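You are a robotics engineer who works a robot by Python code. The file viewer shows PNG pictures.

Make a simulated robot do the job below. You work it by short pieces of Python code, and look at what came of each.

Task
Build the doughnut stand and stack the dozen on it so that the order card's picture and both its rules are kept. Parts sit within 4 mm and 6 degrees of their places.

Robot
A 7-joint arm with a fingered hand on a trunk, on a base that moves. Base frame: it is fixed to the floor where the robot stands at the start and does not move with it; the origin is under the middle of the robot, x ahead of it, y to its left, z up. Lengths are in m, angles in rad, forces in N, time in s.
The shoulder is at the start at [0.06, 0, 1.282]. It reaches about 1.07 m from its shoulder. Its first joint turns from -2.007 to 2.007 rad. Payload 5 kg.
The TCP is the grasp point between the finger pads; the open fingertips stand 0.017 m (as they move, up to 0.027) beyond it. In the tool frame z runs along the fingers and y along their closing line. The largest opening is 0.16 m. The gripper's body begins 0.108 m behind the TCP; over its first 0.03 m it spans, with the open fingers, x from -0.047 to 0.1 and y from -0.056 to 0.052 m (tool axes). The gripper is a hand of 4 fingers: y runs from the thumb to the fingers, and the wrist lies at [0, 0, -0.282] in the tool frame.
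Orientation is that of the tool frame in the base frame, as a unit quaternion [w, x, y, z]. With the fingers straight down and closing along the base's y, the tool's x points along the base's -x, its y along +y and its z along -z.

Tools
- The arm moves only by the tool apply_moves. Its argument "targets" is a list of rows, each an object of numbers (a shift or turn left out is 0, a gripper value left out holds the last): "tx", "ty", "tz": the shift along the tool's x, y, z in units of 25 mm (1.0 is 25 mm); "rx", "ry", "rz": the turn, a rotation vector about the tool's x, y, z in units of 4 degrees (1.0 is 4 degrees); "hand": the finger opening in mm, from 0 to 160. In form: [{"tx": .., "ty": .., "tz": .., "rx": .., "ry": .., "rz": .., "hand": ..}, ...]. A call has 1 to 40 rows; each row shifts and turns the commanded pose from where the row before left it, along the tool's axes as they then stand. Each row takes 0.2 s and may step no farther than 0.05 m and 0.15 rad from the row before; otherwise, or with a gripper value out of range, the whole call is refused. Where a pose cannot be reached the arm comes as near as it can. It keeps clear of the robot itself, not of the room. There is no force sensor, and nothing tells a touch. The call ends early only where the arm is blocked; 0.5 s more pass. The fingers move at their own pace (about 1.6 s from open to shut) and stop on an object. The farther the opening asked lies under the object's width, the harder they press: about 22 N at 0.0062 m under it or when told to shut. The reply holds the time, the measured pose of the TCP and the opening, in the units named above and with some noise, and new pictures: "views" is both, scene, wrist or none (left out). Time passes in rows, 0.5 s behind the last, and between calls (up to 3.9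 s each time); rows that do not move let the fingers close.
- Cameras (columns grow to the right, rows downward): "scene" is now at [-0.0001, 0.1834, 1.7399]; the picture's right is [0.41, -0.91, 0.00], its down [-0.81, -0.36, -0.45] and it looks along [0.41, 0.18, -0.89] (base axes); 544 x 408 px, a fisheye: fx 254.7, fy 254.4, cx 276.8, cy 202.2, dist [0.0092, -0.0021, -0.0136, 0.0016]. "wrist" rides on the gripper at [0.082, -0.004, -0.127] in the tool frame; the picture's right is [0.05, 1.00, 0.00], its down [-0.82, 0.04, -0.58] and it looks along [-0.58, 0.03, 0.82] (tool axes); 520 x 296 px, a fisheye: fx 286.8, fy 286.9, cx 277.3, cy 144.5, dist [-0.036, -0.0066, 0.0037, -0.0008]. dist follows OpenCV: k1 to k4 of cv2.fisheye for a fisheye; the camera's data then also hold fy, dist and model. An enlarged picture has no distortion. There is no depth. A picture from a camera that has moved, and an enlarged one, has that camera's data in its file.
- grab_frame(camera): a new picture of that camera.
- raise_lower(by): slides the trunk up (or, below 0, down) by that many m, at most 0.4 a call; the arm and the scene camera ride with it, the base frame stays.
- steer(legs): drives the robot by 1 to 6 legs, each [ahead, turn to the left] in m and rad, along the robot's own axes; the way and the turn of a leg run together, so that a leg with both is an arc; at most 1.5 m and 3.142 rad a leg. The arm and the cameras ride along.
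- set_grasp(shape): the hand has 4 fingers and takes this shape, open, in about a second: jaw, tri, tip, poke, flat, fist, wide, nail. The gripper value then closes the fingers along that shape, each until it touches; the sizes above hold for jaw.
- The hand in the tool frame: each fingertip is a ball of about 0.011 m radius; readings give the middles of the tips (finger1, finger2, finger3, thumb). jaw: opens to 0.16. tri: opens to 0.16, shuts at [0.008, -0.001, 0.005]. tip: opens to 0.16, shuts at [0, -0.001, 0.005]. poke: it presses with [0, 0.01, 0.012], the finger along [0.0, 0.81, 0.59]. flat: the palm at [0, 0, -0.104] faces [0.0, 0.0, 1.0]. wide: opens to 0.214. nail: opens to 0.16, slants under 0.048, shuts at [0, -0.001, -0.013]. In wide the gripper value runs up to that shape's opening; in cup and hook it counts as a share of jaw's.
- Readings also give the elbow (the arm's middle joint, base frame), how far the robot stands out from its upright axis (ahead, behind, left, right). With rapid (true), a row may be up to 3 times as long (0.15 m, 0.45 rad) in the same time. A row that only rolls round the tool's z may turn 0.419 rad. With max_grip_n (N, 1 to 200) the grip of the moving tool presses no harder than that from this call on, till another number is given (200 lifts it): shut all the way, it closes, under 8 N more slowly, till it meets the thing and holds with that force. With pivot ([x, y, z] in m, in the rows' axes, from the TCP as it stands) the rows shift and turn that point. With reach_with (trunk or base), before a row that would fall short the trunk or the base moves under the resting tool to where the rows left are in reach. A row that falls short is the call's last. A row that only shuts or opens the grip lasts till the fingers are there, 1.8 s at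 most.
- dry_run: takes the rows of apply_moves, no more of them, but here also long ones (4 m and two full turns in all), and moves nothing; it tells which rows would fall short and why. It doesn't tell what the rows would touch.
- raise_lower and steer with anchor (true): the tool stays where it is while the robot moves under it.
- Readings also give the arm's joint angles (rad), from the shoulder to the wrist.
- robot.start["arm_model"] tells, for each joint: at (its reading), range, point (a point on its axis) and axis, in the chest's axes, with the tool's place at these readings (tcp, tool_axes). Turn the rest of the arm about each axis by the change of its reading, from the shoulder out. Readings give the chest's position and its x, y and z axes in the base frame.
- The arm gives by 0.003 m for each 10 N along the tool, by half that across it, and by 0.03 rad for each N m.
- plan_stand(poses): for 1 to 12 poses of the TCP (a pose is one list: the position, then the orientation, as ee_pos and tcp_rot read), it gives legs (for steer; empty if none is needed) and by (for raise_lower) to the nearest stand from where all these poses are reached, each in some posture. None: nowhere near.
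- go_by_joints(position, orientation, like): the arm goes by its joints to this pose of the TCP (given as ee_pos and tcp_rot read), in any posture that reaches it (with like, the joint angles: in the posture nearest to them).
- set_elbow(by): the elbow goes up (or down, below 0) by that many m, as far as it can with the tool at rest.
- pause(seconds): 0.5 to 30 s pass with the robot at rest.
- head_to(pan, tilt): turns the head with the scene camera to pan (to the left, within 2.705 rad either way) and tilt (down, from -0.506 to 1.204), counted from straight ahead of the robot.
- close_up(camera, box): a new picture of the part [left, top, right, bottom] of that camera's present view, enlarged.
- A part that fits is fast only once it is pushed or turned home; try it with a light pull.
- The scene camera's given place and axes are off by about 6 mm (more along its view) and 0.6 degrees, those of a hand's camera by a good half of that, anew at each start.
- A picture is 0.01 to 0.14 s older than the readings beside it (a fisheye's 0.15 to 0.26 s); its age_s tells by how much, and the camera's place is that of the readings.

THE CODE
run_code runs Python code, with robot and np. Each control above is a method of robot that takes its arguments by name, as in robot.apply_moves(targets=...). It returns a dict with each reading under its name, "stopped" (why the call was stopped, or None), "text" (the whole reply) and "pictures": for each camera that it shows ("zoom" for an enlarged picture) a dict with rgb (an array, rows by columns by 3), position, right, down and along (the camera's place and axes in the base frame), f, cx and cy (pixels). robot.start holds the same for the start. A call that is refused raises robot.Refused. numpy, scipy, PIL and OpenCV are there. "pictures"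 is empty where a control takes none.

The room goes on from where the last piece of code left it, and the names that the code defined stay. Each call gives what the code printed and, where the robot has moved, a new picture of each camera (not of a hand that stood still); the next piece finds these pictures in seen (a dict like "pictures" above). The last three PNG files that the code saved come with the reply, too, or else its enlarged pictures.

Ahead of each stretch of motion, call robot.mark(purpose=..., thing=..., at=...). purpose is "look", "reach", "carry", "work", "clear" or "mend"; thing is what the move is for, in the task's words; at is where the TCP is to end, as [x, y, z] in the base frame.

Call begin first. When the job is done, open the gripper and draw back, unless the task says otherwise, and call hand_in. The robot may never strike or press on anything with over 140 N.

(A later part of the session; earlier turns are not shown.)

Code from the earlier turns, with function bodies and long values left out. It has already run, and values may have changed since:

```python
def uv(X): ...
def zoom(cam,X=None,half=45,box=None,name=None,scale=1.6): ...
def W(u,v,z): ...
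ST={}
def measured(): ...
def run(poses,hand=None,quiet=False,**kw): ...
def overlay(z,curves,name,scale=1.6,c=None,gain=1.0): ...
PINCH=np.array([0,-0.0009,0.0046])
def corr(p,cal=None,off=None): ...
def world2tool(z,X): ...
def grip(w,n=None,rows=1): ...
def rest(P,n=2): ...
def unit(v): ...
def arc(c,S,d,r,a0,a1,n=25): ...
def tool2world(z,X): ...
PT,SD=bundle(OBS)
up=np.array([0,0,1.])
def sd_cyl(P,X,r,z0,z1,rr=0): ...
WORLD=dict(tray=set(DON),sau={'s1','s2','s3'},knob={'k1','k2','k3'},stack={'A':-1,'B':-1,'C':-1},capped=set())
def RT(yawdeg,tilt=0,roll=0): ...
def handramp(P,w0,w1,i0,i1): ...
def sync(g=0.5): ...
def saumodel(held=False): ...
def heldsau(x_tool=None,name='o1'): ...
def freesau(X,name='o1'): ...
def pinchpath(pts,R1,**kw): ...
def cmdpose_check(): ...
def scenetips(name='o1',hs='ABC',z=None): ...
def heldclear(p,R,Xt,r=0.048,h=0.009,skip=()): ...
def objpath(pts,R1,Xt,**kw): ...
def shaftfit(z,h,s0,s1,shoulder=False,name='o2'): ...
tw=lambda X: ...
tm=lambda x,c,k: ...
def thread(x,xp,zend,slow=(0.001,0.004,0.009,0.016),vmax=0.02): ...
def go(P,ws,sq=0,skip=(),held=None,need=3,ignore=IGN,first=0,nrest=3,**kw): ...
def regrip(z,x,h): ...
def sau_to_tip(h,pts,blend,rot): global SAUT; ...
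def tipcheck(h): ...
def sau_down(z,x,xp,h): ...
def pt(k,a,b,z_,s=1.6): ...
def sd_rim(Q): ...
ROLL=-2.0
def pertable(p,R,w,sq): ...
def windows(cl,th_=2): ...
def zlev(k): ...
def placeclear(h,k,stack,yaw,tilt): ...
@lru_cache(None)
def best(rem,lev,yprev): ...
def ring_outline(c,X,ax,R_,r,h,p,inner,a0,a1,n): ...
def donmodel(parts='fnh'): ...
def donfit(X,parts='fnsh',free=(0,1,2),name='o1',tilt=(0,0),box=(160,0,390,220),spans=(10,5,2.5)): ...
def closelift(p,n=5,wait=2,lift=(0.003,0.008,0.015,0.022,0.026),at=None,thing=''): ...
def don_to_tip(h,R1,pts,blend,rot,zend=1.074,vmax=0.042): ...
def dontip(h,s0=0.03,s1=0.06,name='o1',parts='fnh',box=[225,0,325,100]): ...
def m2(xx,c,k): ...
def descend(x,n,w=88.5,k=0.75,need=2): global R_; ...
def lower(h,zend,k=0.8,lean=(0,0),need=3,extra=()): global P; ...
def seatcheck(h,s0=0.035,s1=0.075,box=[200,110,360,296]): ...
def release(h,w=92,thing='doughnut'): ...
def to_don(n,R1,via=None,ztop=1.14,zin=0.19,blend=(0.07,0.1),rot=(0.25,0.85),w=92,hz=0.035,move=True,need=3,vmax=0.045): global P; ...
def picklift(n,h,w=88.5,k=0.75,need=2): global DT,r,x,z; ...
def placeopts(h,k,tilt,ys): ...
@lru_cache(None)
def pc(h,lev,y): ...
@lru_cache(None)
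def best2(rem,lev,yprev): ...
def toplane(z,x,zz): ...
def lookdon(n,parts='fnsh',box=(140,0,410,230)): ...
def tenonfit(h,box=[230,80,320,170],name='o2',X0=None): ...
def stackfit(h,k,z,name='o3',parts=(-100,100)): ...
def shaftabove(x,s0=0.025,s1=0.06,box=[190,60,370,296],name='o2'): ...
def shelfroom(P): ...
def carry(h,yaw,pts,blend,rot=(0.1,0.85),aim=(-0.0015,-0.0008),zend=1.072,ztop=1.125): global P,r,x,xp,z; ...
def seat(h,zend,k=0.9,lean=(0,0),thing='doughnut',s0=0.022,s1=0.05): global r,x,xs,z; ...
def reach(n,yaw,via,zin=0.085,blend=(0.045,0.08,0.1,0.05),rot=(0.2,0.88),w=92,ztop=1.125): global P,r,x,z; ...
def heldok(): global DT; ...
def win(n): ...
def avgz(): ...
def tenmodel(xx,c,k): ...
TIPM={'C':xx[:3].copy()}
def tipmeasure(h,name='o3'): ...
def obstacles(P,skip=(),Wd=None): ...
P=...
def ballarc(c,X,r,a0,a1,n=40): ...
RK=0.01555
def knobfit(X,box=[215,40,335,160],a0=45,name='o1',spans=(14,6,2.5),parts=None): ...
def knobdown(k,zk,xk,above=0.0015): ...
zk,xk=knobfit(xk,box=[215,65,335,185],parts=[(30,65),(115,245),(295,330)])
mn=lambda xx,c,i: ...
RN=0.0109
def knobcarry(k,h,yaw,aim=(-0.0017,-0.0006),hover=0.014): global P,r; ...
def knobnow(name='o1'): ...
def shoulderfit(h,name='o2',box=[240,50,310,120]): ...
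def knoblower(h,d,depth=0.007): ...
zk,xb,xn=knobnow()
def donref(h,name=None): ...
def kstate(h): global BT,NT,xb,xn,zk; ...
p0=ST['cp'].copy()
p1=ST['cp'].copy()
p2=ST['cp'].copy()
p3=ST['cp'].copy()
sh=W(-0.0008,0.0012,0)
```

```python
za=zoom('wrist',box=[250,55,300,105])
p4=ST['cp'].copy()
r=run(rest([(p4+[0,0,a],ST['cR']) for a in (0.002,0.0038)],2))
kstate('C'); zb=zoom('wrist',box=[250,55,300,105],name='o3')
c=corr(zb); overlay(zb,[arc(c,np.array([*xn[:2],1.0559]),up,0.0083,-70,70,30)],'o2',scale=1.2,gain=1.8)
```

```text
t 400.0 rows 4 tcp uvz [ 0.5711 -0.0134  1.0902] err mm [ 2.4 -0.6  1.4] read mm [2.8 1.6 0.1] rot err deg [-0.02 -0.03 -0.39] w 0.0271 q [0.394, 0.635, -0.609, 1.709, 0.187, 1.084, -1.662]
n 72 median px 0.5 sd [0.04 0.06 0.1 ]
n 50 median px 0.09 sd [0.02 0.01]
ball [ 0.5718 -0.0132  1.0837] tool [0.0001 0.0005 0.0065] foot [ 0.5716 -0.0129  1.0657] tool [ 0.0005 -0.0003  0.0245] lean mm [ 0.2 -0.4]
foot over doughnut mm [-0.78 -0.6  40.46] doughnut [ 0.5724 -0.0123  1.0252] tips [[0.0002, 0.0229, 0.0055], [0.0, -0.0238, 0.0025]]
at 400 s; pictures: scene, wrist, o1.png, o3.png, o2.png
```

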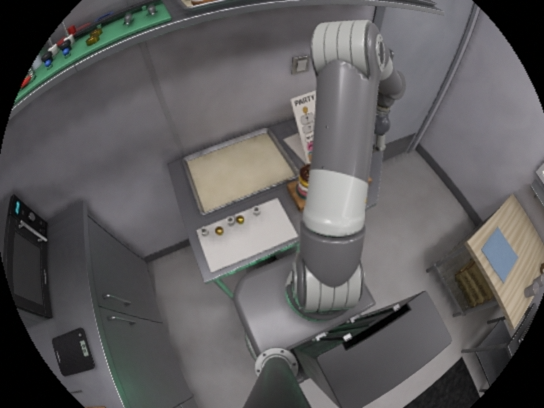

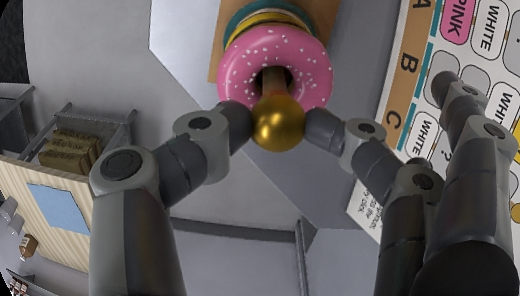

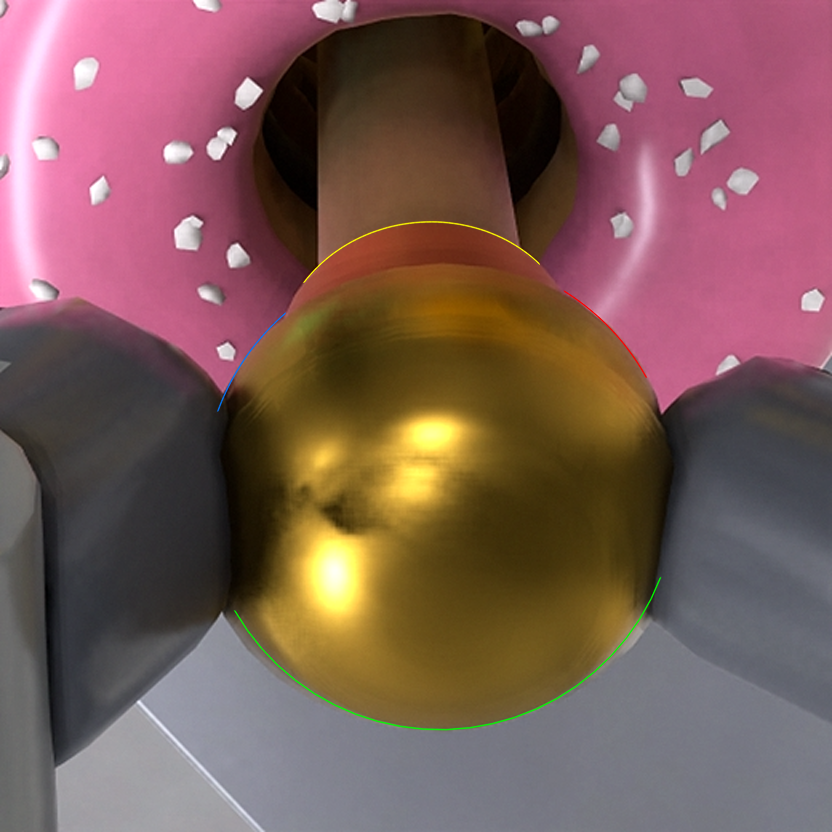

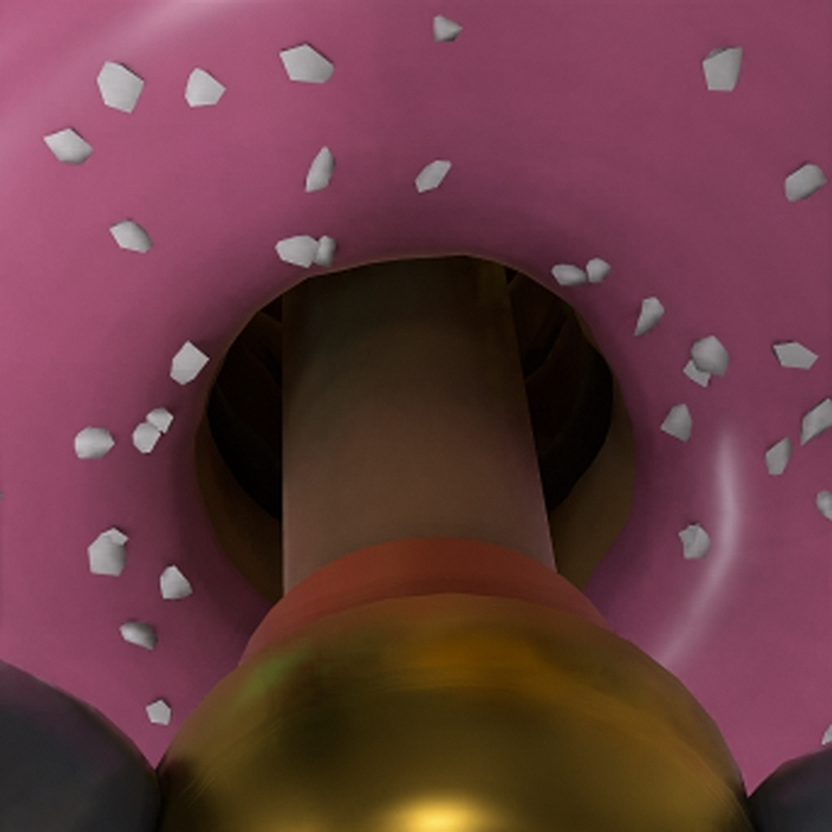

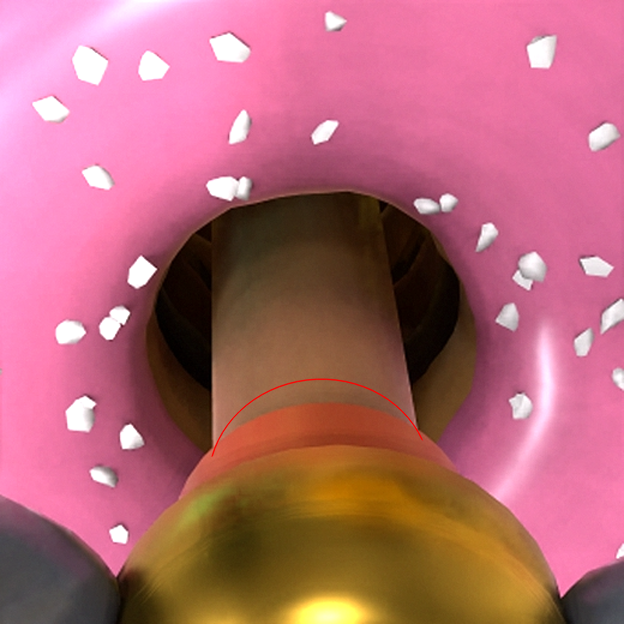

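```python
p5=ST['cp'].copy()
robot.mark(purpose='work',thing='seat post C with its knob again',at=[float(a) for a in p5-[0,0,0.0105]])
r=run(rest([(p5-[0,0,a],ST['cR']) for a in (0.003,0.006,0.0085,0.0105)],2))
kstate('C')
```

```text
t 401.4 rows 6 tcp uvz [ 0.5707 -0.0113  1.083 ] err mm [2.  1.6 4.6] read mm [2.  0.8 3.8] rot err deg [-0.14 -0.14 -0.34] w 0.0271 q [0.382, 0.651, -0.627, 1.714, 0.216, 1.073, -1.679]
n 72 median px 0.58 sd [0.04 0.06 0.11]
n 50 median px 0.12 sd [0.02 0.01]
ball [ 0.5715 -0.011   1.0767] tool [0.0001 0.0005 0.0063] foot [ 0.5714 -0.0107  1.0587] tool [ 0.0006 -0.0002  0.0242] lean mm [ 0.1 -0.4]
foot over doughnut mm [-1.25 -1.14 32.82] doughnut [ 0.5726 -0.0095  1.0259] tips [[0.0002, 0.0229, 0.0055], [0.0, -0.0238, 0.0025]]
at 401 s; pictures: scene, wrist, o1.png, o2.png
```

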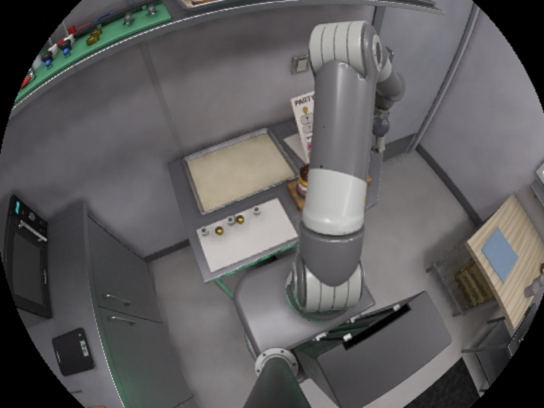

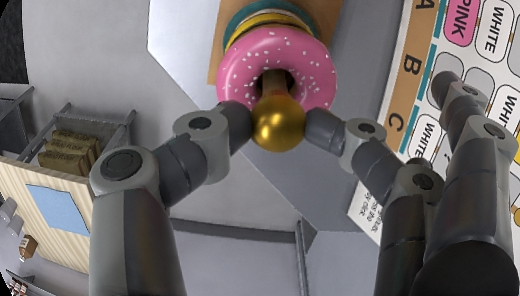

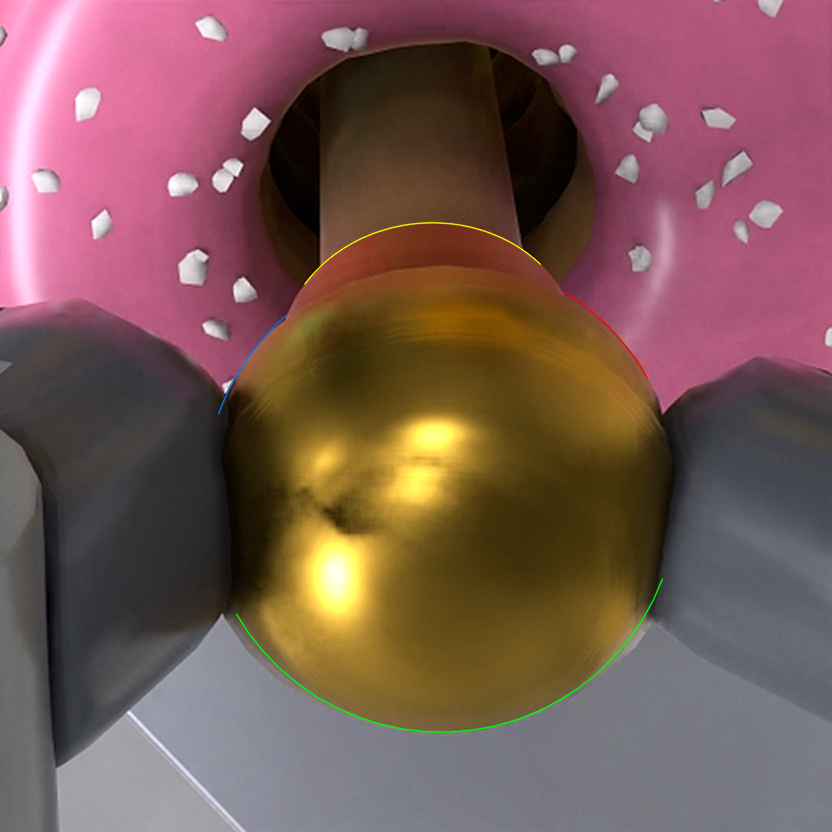

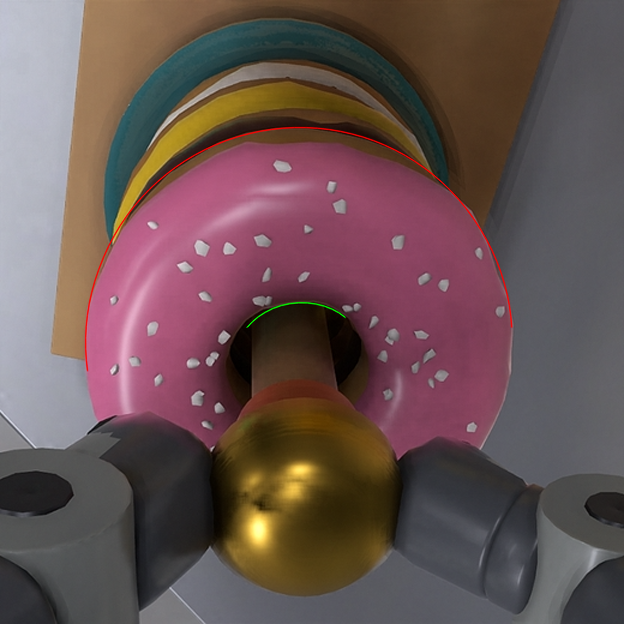

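```python
def knobrelease(h,ease=0.003):
    p=ST['cp'].copy()
    robot.mark(purpose='clear',thing='knob on post '+h,at=[float(a) for a in p+[0,0,0.05]])
    run([(p+[0,0,ease],ST['cR'])]*3,hand=46); WORLD['capped'].add(h); print(ST['tips'][[1,3]].tolist())
def knobreach(k,yaw):
    global P,r,zk,xk
    pin=ST['cp']+ST['cR']@PINCH; K=np.array([*PT[k][:2],0.9105])+W(0.0003,-0.0002,0)
    P=pinchpath([[pin[0],pin[1],1.125],W(0.576,0.31,1.125),K+[0,0,0.10],K+[0,0,0.033]],RT(yaw,0,ROLL),vmax=0.045,wmax=0.145,blend=[0.025,0.07,0.05],rot=(0.2,0.85))
    print('shelf',shelfroom(P)); robot.mark(purpose='reach',thing='knob',at=[float(a) for a in K])
    r=go(P,46,nrest=2)
    if r is not None: zk,xk=knobfit(K)
knobrelease('C'); kstate('C')
knobreach('k2',-88)
```

```text
t 402.4 rows 3 tcp uvz [ 0.5707 -0.0113  1.0828] err mm [2.  1.6 1.5] read mm [1.9 0.8 0.5] rot err deg [-0.08 -0.06 -0.33] w 0.0452 q [0.382, 0.651, -0.627, 1.714, 0.215, 1.075, -1.679]
[[-0.0001, 0.0313, 0.0062], [0.0002, -0.0342, 0.0035]]
n 72 median px 0.45 sd [0.03 0.05 0.09]
n 50 median px 0.09 sd [0.02 0.01]
ball [ 0.5709 -0.0105  1.077 ] tool [0.0008 0.0001 0.0059] foot [ 0.5708 -0.0102  1.059 ] tool [ 0.0011 -0.0006  0.0238] lean mm [ 0.1 -0.3]
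foot over doughnut mm [-1.52  0.11 34.21] doughnut [ 0.5723 -0.0103  1.0248] tips [[-0.0001, 0.0313, 0.0062], [0.0002, -0.0342, 0.0035]]
shelf 0.099
rows 19 least room [((4.1, 'finger', 'capC'), 0), ((8.1, 'finger', 'capC'), 1), ((18.5, 'thumb', 'k2'), 18)]
t 406.8 rows 21 tcp uvz [0.5763 0.4911 0.9467] err mm [-0.3 -0.2 -1.4] read mm [ 0.1  0.1 -0.1] rot err deg [ 0.02 -0.13 -0.33] w 0.0473 q [-0.487, 0.552, -0.291, 2.332, 0.461, 0.325, -0.428]
n 60 median px 0.82 sd [0.07 0.11 0.24]
ball [0.5756 0.4917 0.9108] rel pinch [  0.1   0.6 -31.2] tool [ 0.0007 -0.0018  0.0358]
at 407 s; pictures: scene, wrist, o2.png, o1.png
```

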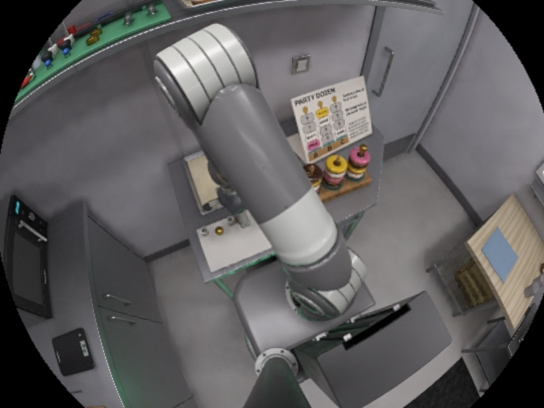

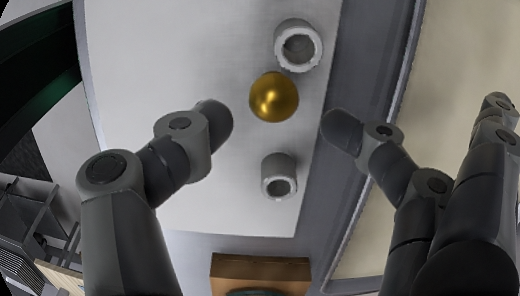

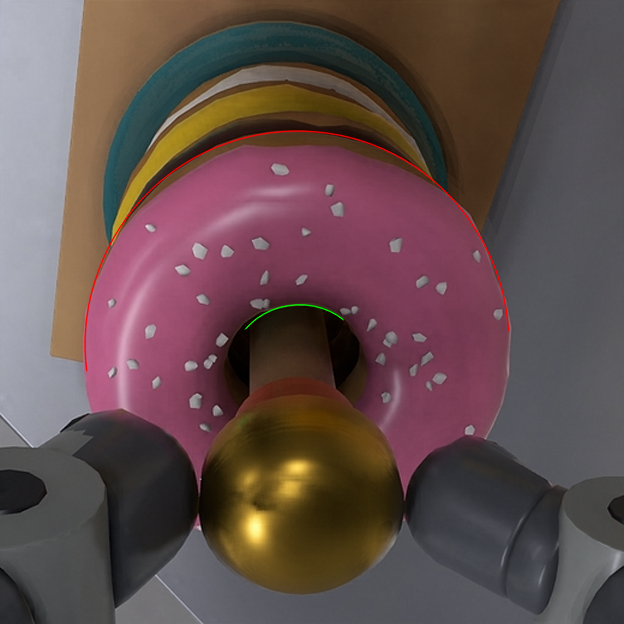

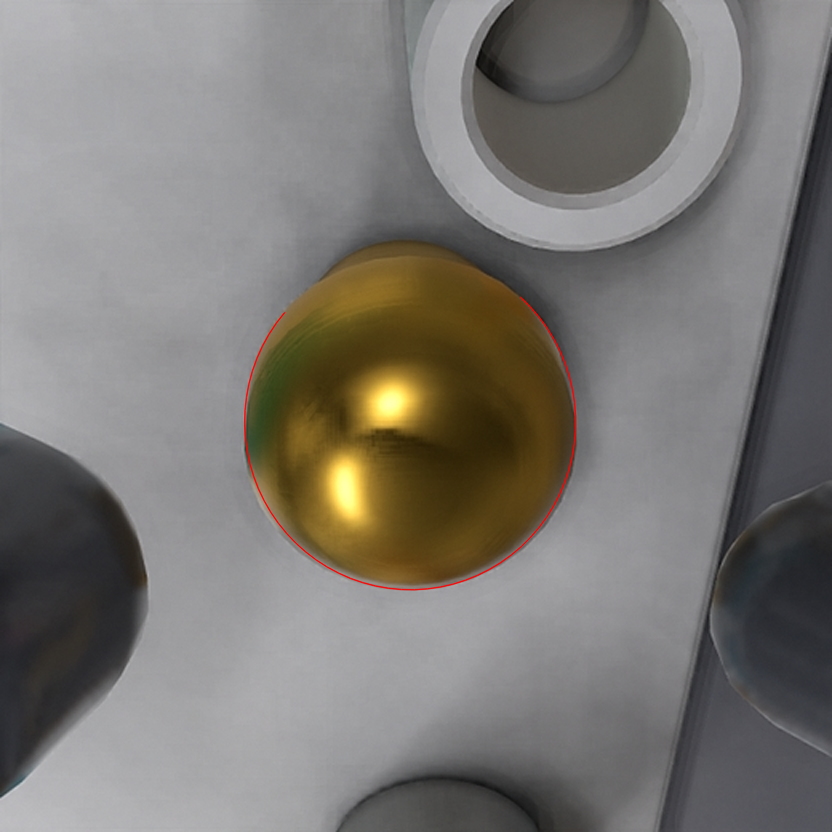

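```python
zs=zoom('scene',X=W(0.573,0.043,1.045),half=22,name='o2'); cs=corr(zs)
XB=np.array([*TIPM['C'][:2],1.0738])
overlay(zs,[ballarc(cs,XB,RK,45,315),arc(cs,XB-[0,0,0.018],up,RN,-80,80),arc(cs,TIPM['B']-[0,0,0.0015],up,0.005,-180,180),arc(cs,TIPM['B']-[0,0,0.0114],up,0.008,-90,90)],'o1',scale=1.6)
```

```text
at 407 s; pictures: o2.png, o1.png
```

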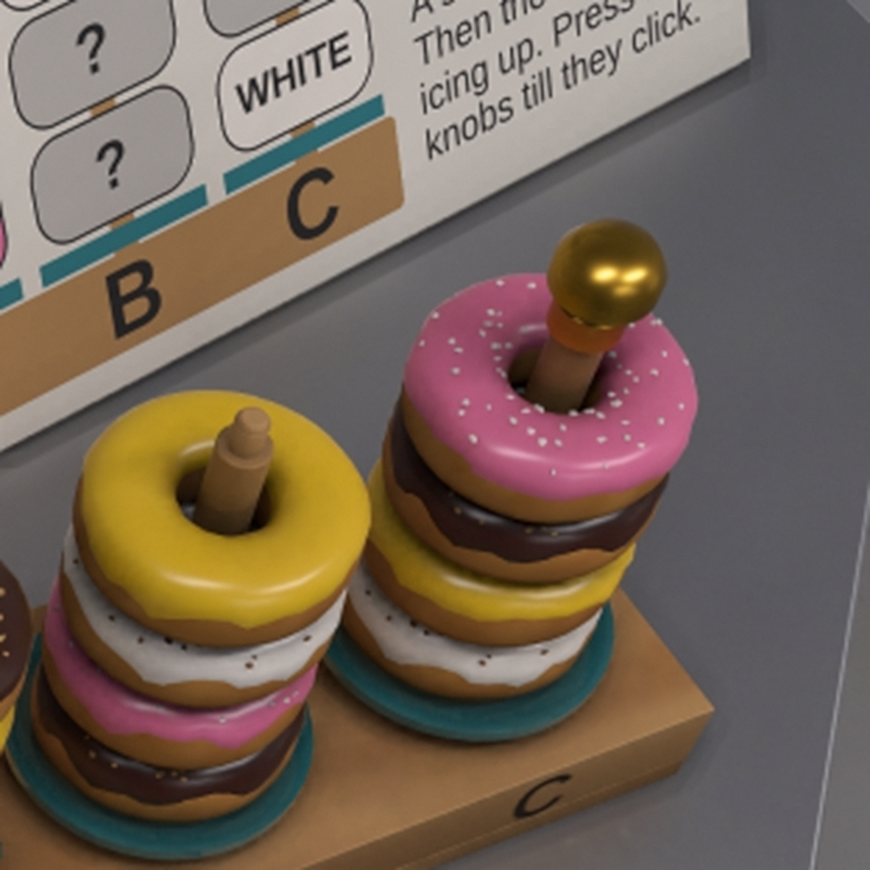

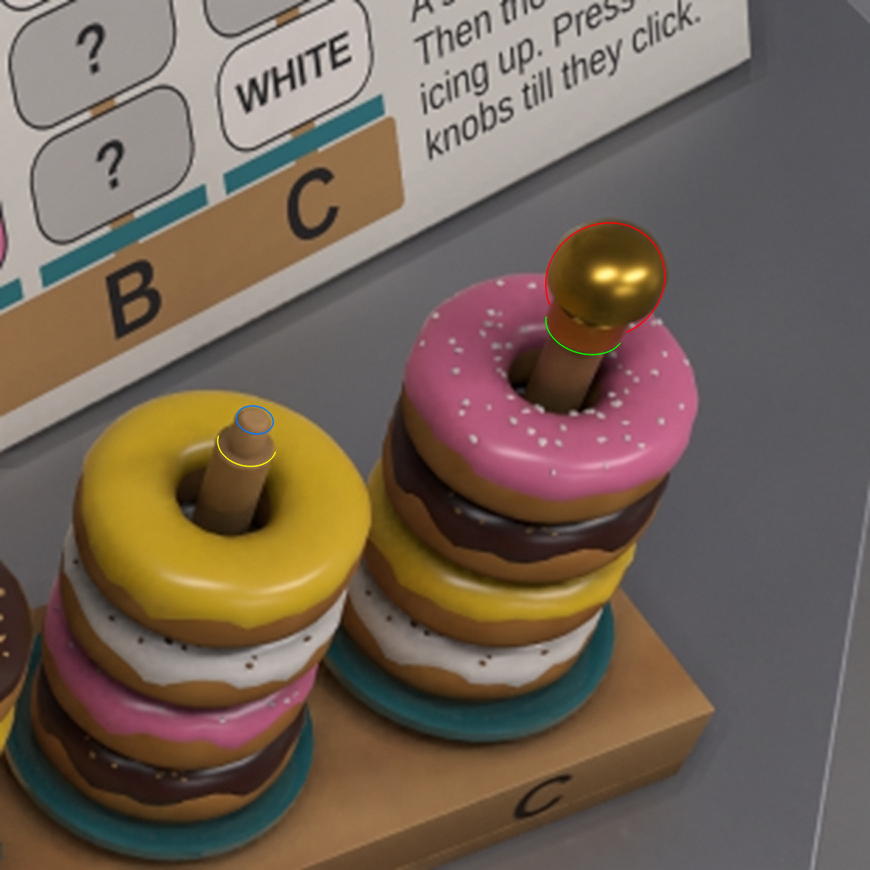

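```python
def knobdown(k,zk,xk,above=0.0027):
    R_=ST['cR']; pin=ST['cp']+R_@PINCH; e=xk-tool2world(zk,PINCH)
    zt=0.5*(pin[2]+e[2])+0.5*0.9105+above; h=pin[2]-zt; print('pinch z',zt)
    sh=W(0.0008,0,0)   # the pinch closes about 1 mm toward the finger
    P=[(np.array([pin[0]+e[0],pin[1]+e[1],zt+h*f])-sh-R_@PINCH,R_) for f in (0.88,0.62,0.32,0.1,0.0)]
    robot.mark(purpose='reach',thing='knob',at=[float(a) for a in P[-1][0]])
    return go(P,46,need=3,nrest=0)
r=knobdown('k2',zk,xk)
if r is not None:
    r=grip(0,6,rows=3); ST['mp'],ST['mR']=measured()
    BT=np.array([0,0,0.0076]); NT=np.array([0.0004,-0.0008,0.0255])
    zk,xb,xn=knobnow(); BT=world2tool(zk,xb); NT=world2tool(zk,xn)
```

```text
pinch z 0.9140836389394861
rows 5 least room [((7.1, 'finger', 'k2'), 4), ((7.2, 'finger', 'k2'), 3), ((8.6, 'finger', 'k2'), 2)]
t 408.1 rows 5 tcp uvz [0.5753 0.4925 0.918 ] err mm [-0.6  0.6 -0.7] read mm [ 0.3 -1.4 -0. ] rot err deg [ 0.07 -0.17 -0.34] w 0.0473 q [-0.417, 0.623, -0.211, 2.32, 0.52, 0.241, -0.445]
t 410.2 w 0.0272 tips [[-0.0005, 0.0239, 0.006], [0.0002, -0.0263, 0.0032]] read mm [ 0.4 -1.2 -0.2]
n 72 median px 0.43 sd [0.03 0.05 0.09]
n 50 median px 0.11 sd [0.02 0.01]
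ball [0.5758 0.4916 0.9094] tool [-0.0011  0.0001  0.0083] foot [0.5757 0.4919 0.8914] tool [-0.0008 -0.0006  0.0263] lean mm [ 0.1 -0.2]
at 410 s; pictures: scene, wrist, o1.png
```

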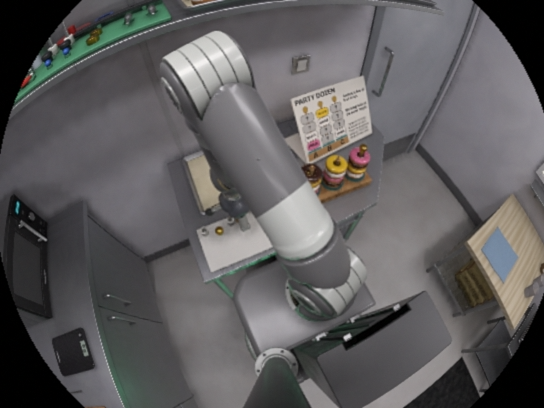

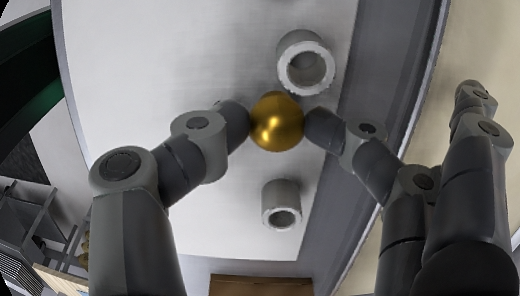

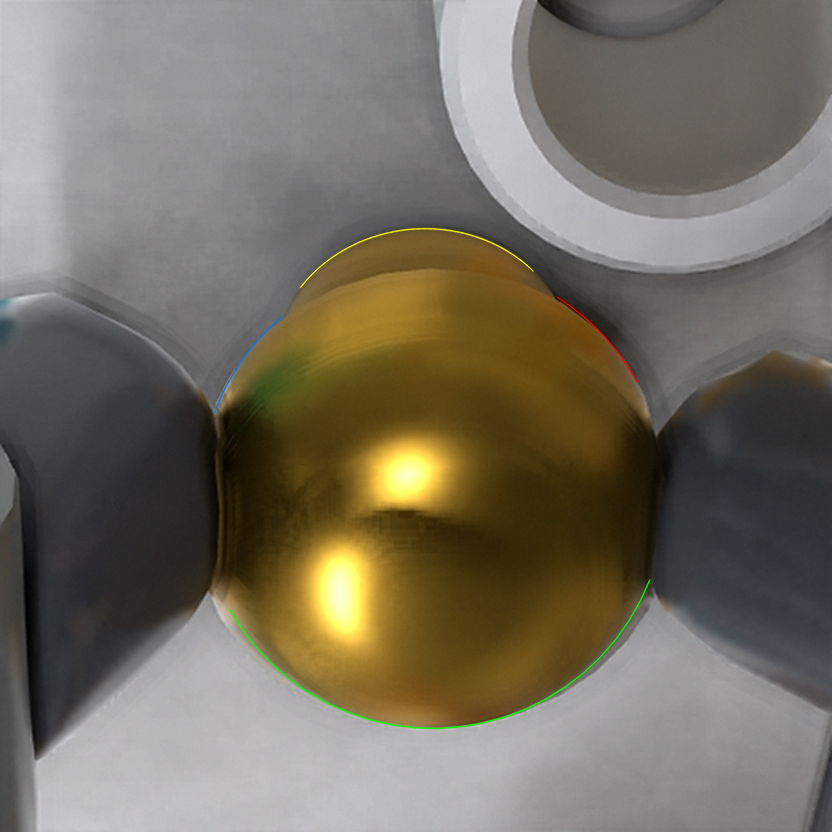

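```python
knobcarry('k2','B',-86,aim=(-0.002,-0.0016))
if r is not None:
    zk,xb,xn=knobnow(); xa,xb3=shoulderfit('B'); print('tip-foot',(1000*uv(xa-xn)).round(2),(1000*uv(xb3-xn)).round(2))
    xd=donref('B'); print('tip over doughnut',(1000*uv(xb3-xd)).round(2),'foot over doughnut',(1000*uv(xn-xd)).round(2))
    zc=zoom('wrist',X=np.array([*TIPM['C'][:2],1.06]),half=30,name='o3')
```

```text
foot room [((14.0, 'postB'), 18), ((16.8, 'cupp2'), 3)] 0.088
rows 19 least room [((9.9, 'spare', 'rim'), 0), ((11.2, 'finger', 'cupp2'), 1), ((14.1, 'finger', 'cupp2'), 2)]
t 414.9 rows 22 tcp uvz [0.5744 0.099  1.1098] err mm [1.4 1.3 2.1] read mm [ 0.9 -0.2  1.6] rot err deg [ 0.03 -0.29  0.  ] w 0.0273 q [0.108, 0.447, -0.705, 1.965, 0.155, 0.984, -1.395]
n 72 median px 0.5 sd [0.03 0.05 0.11]
n 50 median px 0.08 sd [0.02 0.01]
ball [0.5749 0.0984 1.1027] tool [-0.0007  0.0002  0.0072] foot [0.5748 0.0987 1.0847] tool [-0.0003 -0.0004  0.0252] lean mm [ 0.1 -0.3]
n 94 median px 0.33 sd [0.01 0.01]
n 94 median px 0.33 sd [0.04 0.08 0.22]
tip (z known) [0.5753 0.0985 1.0673] tip (by size) [0.5753 0.0986 1.0674]
tip-foot [  0.44  -0.15 -17.36] [  0.44  -0.12 -17.28]
tip over doughnut [-0.32 -0.12 44.37] foot over doughnut [-0.76 -0.   61.65]
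at 415 s; pictures: scene, wrist, o1.png, o2.png, o3.png
```

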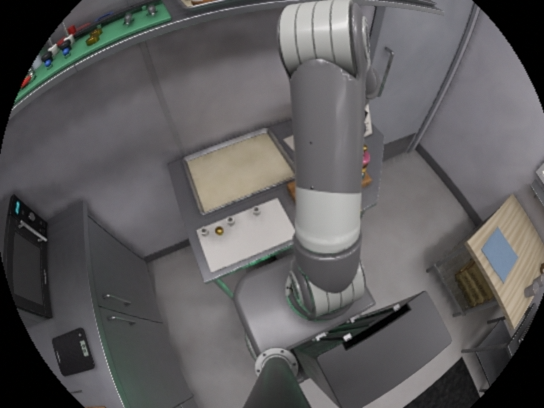

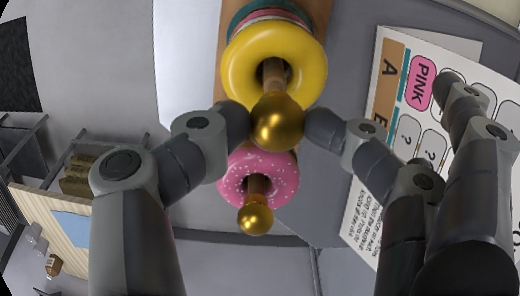

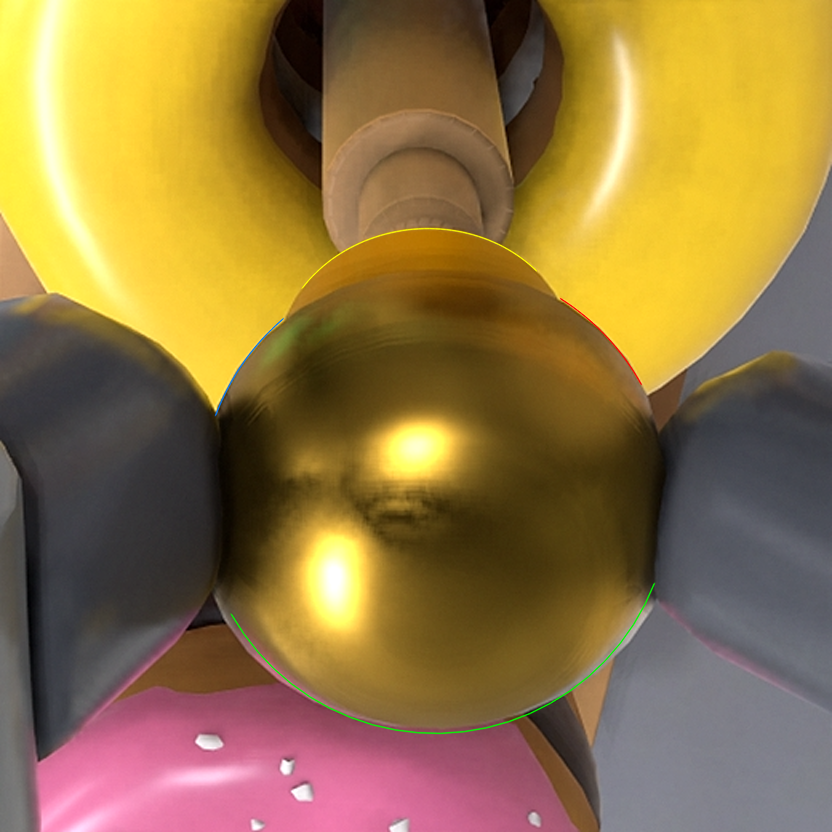

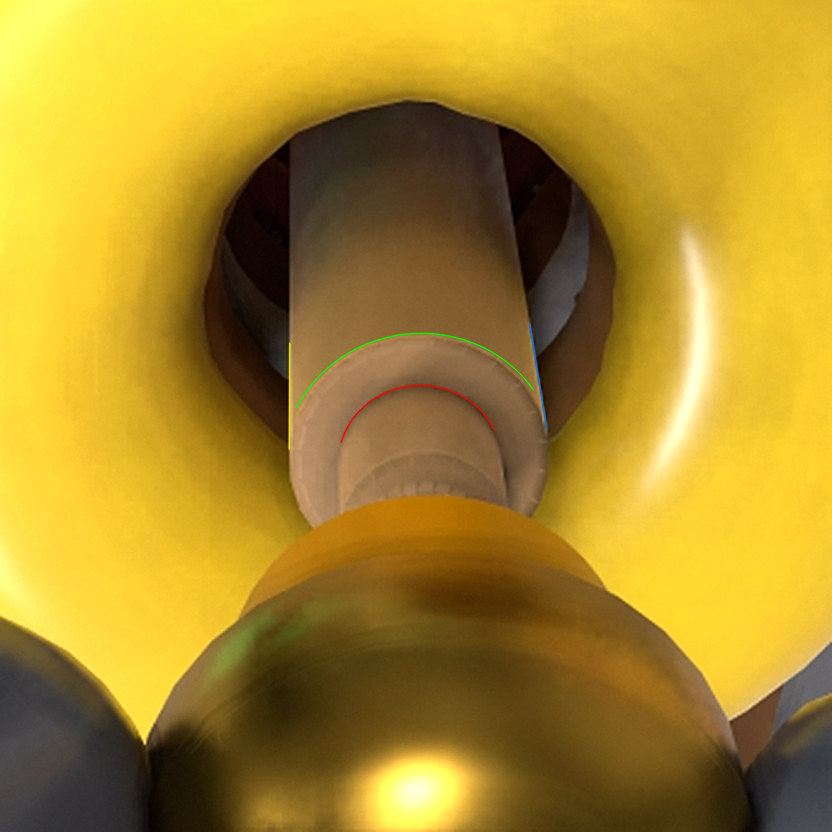

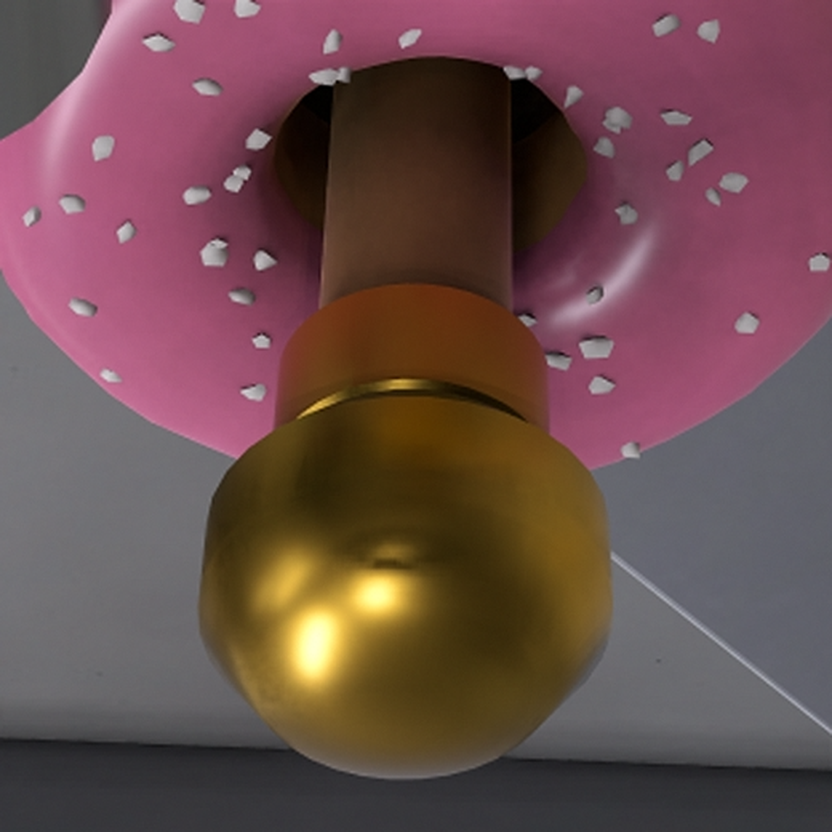

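```python
d=xa-xn; d[:2]*=0.9; d[2]=-0.0167
r=knoblower('B',d,depth=0.009); kstate('B')
```

```text
t 416.6 rows 8 tcp uvz [0.5756 0.0983 1.0853] err mm [2.2 0.7 3.3] read mm [ 2.3 -0.2  2.9] rot err deg [ 0.09 -0.16 -0.1 ] w 0.0273 q [0.138, 0.492, -0.67, 1.974, 0.211, 0.929, -1.408]
n 72 median px 0.49 sd [0.04 0.06 0.12]
n 50 median px 0.09 sd [0.02 0.01]
ball [0.5762 0.0976 1.0781] tool [-0.0008  0.0003  0.0073] foot [0.576  0.0981 1.0601] tool [-0.0002 -0.0005  0.0252] lean mm [ 0.2 -0.5]
foot over doughnut mm [ 1.08 -1.78 33.69] doughnut [0.5749 0.0998 1.0264] tips [[-0.0005, 0.0239, 0.006], [0.0, -0.0253, 0.0041]]
at 417 s; pictures: scene, wrist, o1.png, o2.png
```

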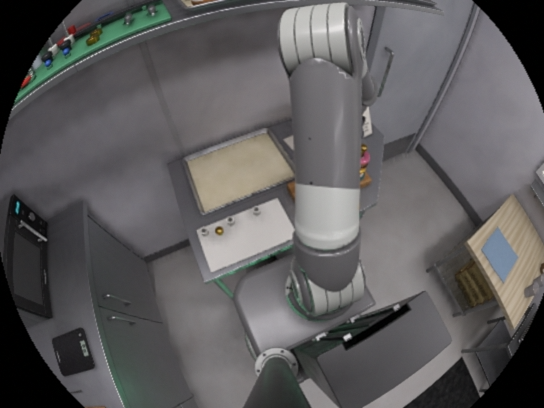

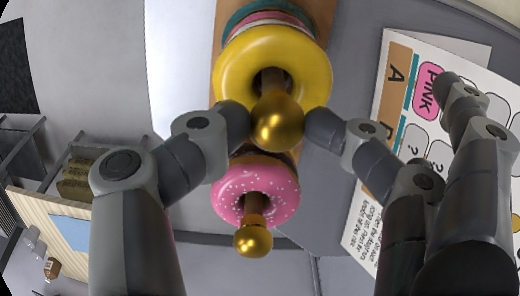

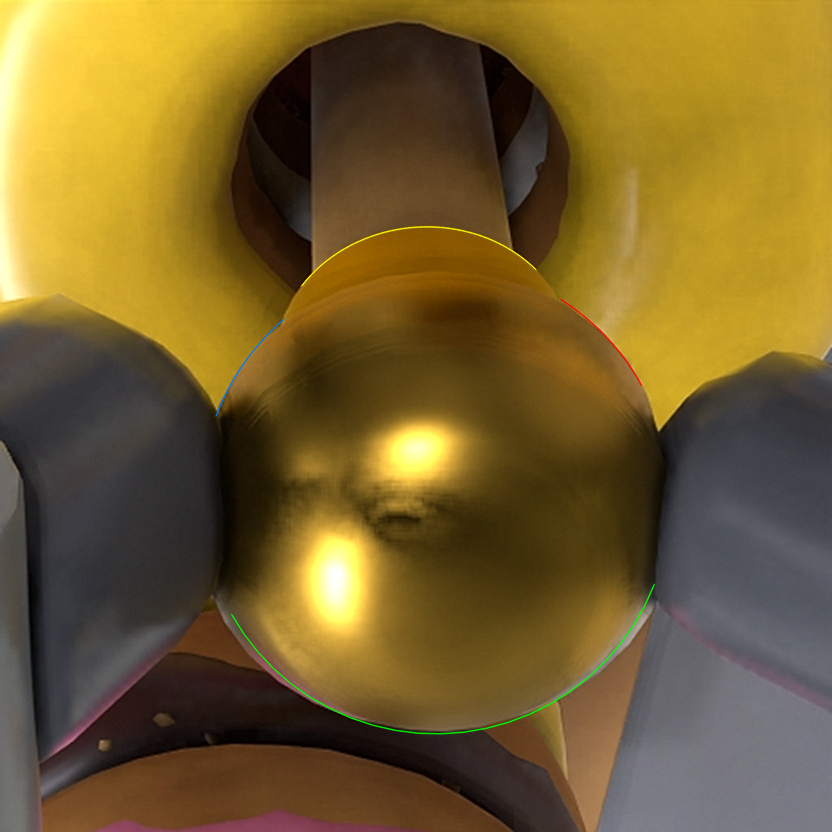

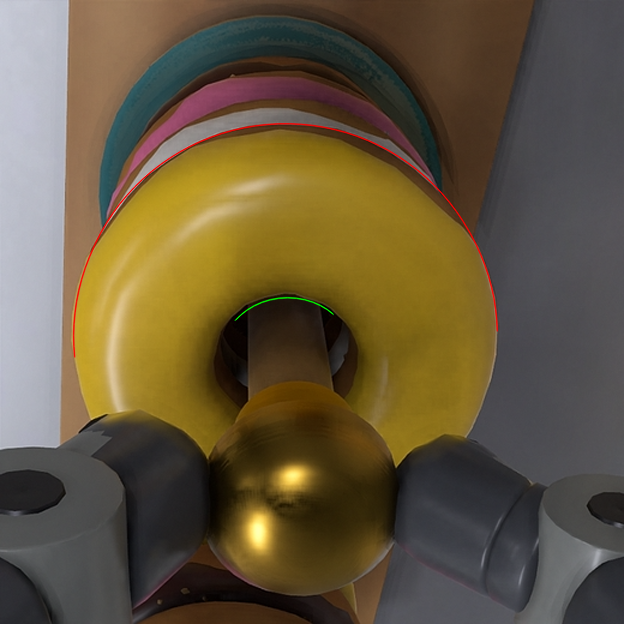

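```python
def knobpress(h,total=0.0115,sh=None):
    global r,p0
    p0=ST['cp'].copy(); sh=np.zeros(3) if sh is None else sh
    robot.mark(purpose='work',thing='press the knob on post %s till it clicks'%h,at=[float(a) for a in p0-[0,0,total]])
    f=np.array([0.0,0.03,0.08,0.16,0.28,0.44,0.62,0.82,1.0])
    r=run(rest([(p0+sh*min(1,2*a)-[0,0,a*total],ST['cR']) for a in f],2),max_grip_n=22)
knobpress('B',sh=W(-0.0008,0.0008,0)); kstate('B')
```

```text
t 418.9 rows 11 tcp uvz [0.5746 0.0984 1.0823] err mm [ 2.1  0.  11.7] read mm [ 2.6  0.1 11.1] rot err deg [-0.31 -0.51 -0.08] w 0.0295 q [0.143, 0.496, -0.663, 1.979, 0.225, 0.911, -1.41]
n 60 median px 0.9 sd [0.04 0.06 0.11]
n 50 median px 0.08 sd [0.02 0.01]
ball [0.5756 0.0989 1.0792] tool [0.0005 0.0009 0.0031] foot [0.576  0.0989 1.0612] tool [0.0006 0.0005 0.0211] lean mm [-0.4 -0. ]
foot over doughnut mm [ 1.15 -0.85 36.17] doughnut [0.5748 0.0998 1.0251] tips [[0.0, 0.0239, 0.0052], [-0.0001, -0.0231, 0.0029]]
at 419 s; pictures: scene, wrist, o1.png, o2.png
```

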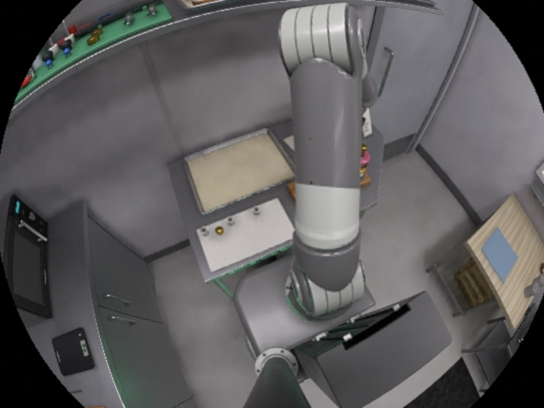

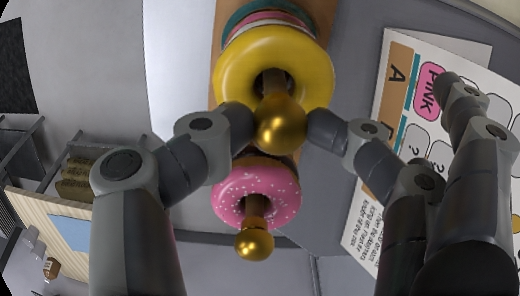

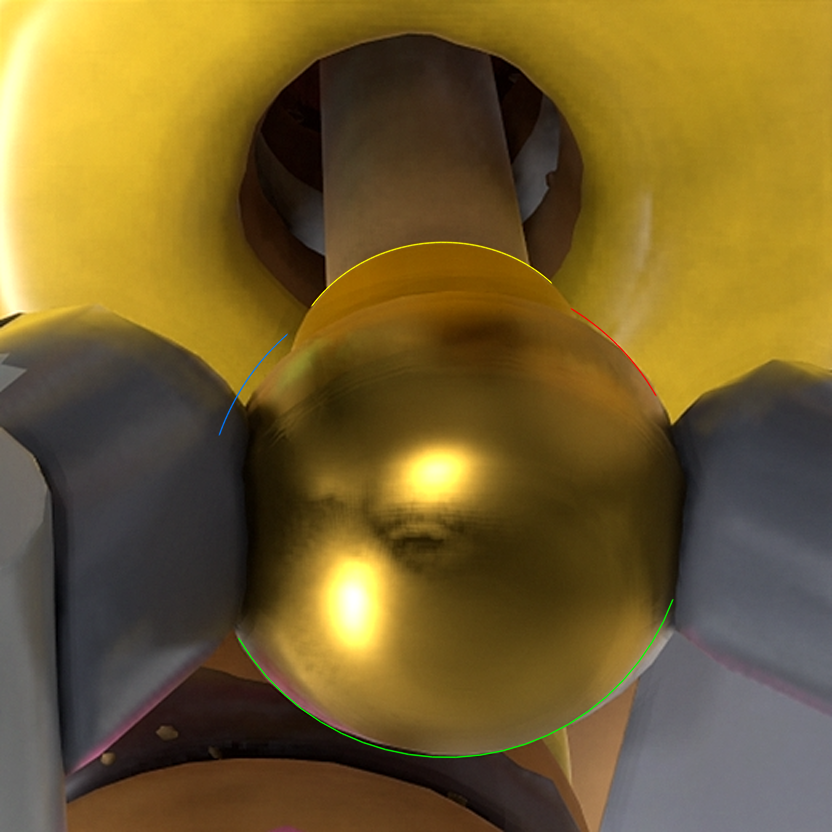

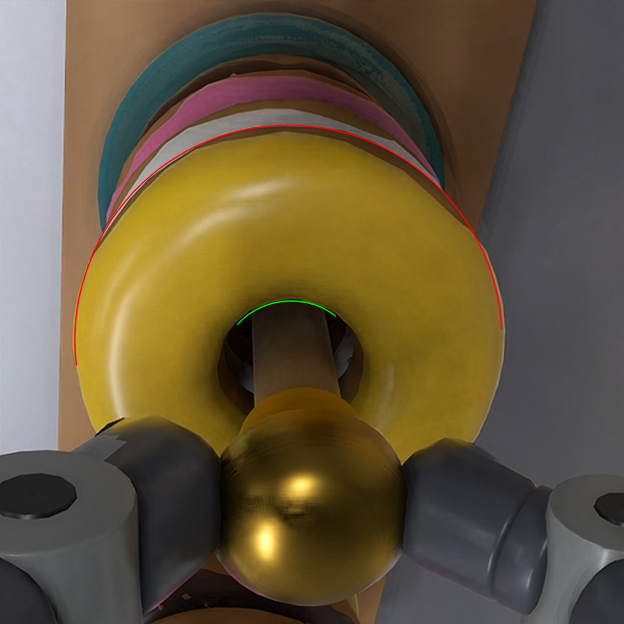

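```python
BT=np.array([-0.0006,0.0016,0.0052]); kstate('B')
def knobpull(h,up_=0.0185):
    global r
    p3=ST['cp'].copy()
    robot.mark(purpose='work',thing='light pull on the knob of post '+h,at=[float(a) for a in p3+[0,0,up_]])
    r=run(rest([(p3+[0,0,a*up_],ST['cR']) for a in (0.22,0.5,0.7,0.87,1.0)],2))
def pullview():
    zb=zoom('wrist',box=[250,55,300,105]); c=corr(zb); overlay(zb,[arc(c,np.array([*xn[:2],1.0559]),up,0.0083,-70,70,30)],'o3',scale=1.2,gain=1.3)
knobpull('B'); BT=BT+[0,-0.0002,0.001]; kstate('B'); pullview()
```

```text
n 72 median px 0.69 sd [0.04 0.06 0.13]
n 50 median px 0.08 sd [0.02 0.01]
ball [0.5765 0.0973 1.077 ] tool [-0.0011  0.0015  0.0054] foot [0.5762 0.0979 1.059 ] tool [-0.0004  0.0006  0.0234] lean mm [ 0.3 -0.6]
foot over doughnut mm [ 1.37 -1.88 33.93] doughnut [0.5748 0.0998 1.025 ] tips [[0.0, 0.0239, 0.0052], [-0.0001, -0.0231, 0.0029]]
t 420.4 rows 7 tcp uvz [0.5755 0.0991 1.0906] err mm [2.9 0.8 1.6] read mm [ 2.3 -0.1  1. ] rot err deg [ 0.01 -0.24 -0.03] w 0.029 q [0.117, 0.483, -0.693, 1.977, 0.209, 0.939, -1.414]
n 72 median px 0.62 sd [0.04 0.07 0.16]
n 50 median px 0.08 sd [0.02 0.01]
ball [0.5768 0.0983 1.0845] tool [-0.0009  0.001   0.0062] foot [0.5766 0.0987 1.0665] tool [-0.0004  0.0002  0.0242] lean mm [ 0.2 -0.4]
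foot over doughnut mm [ 0.49  0.25 41.49] doughnut [0.5761 0.0985 1.025 ] tips [[0.0, 0.0239, 0.0052], [-0.0006, -0.0236, 0.0025]]
at 420 s; pictures: scene, wrist, o1.png, o2.png, o3.png
```

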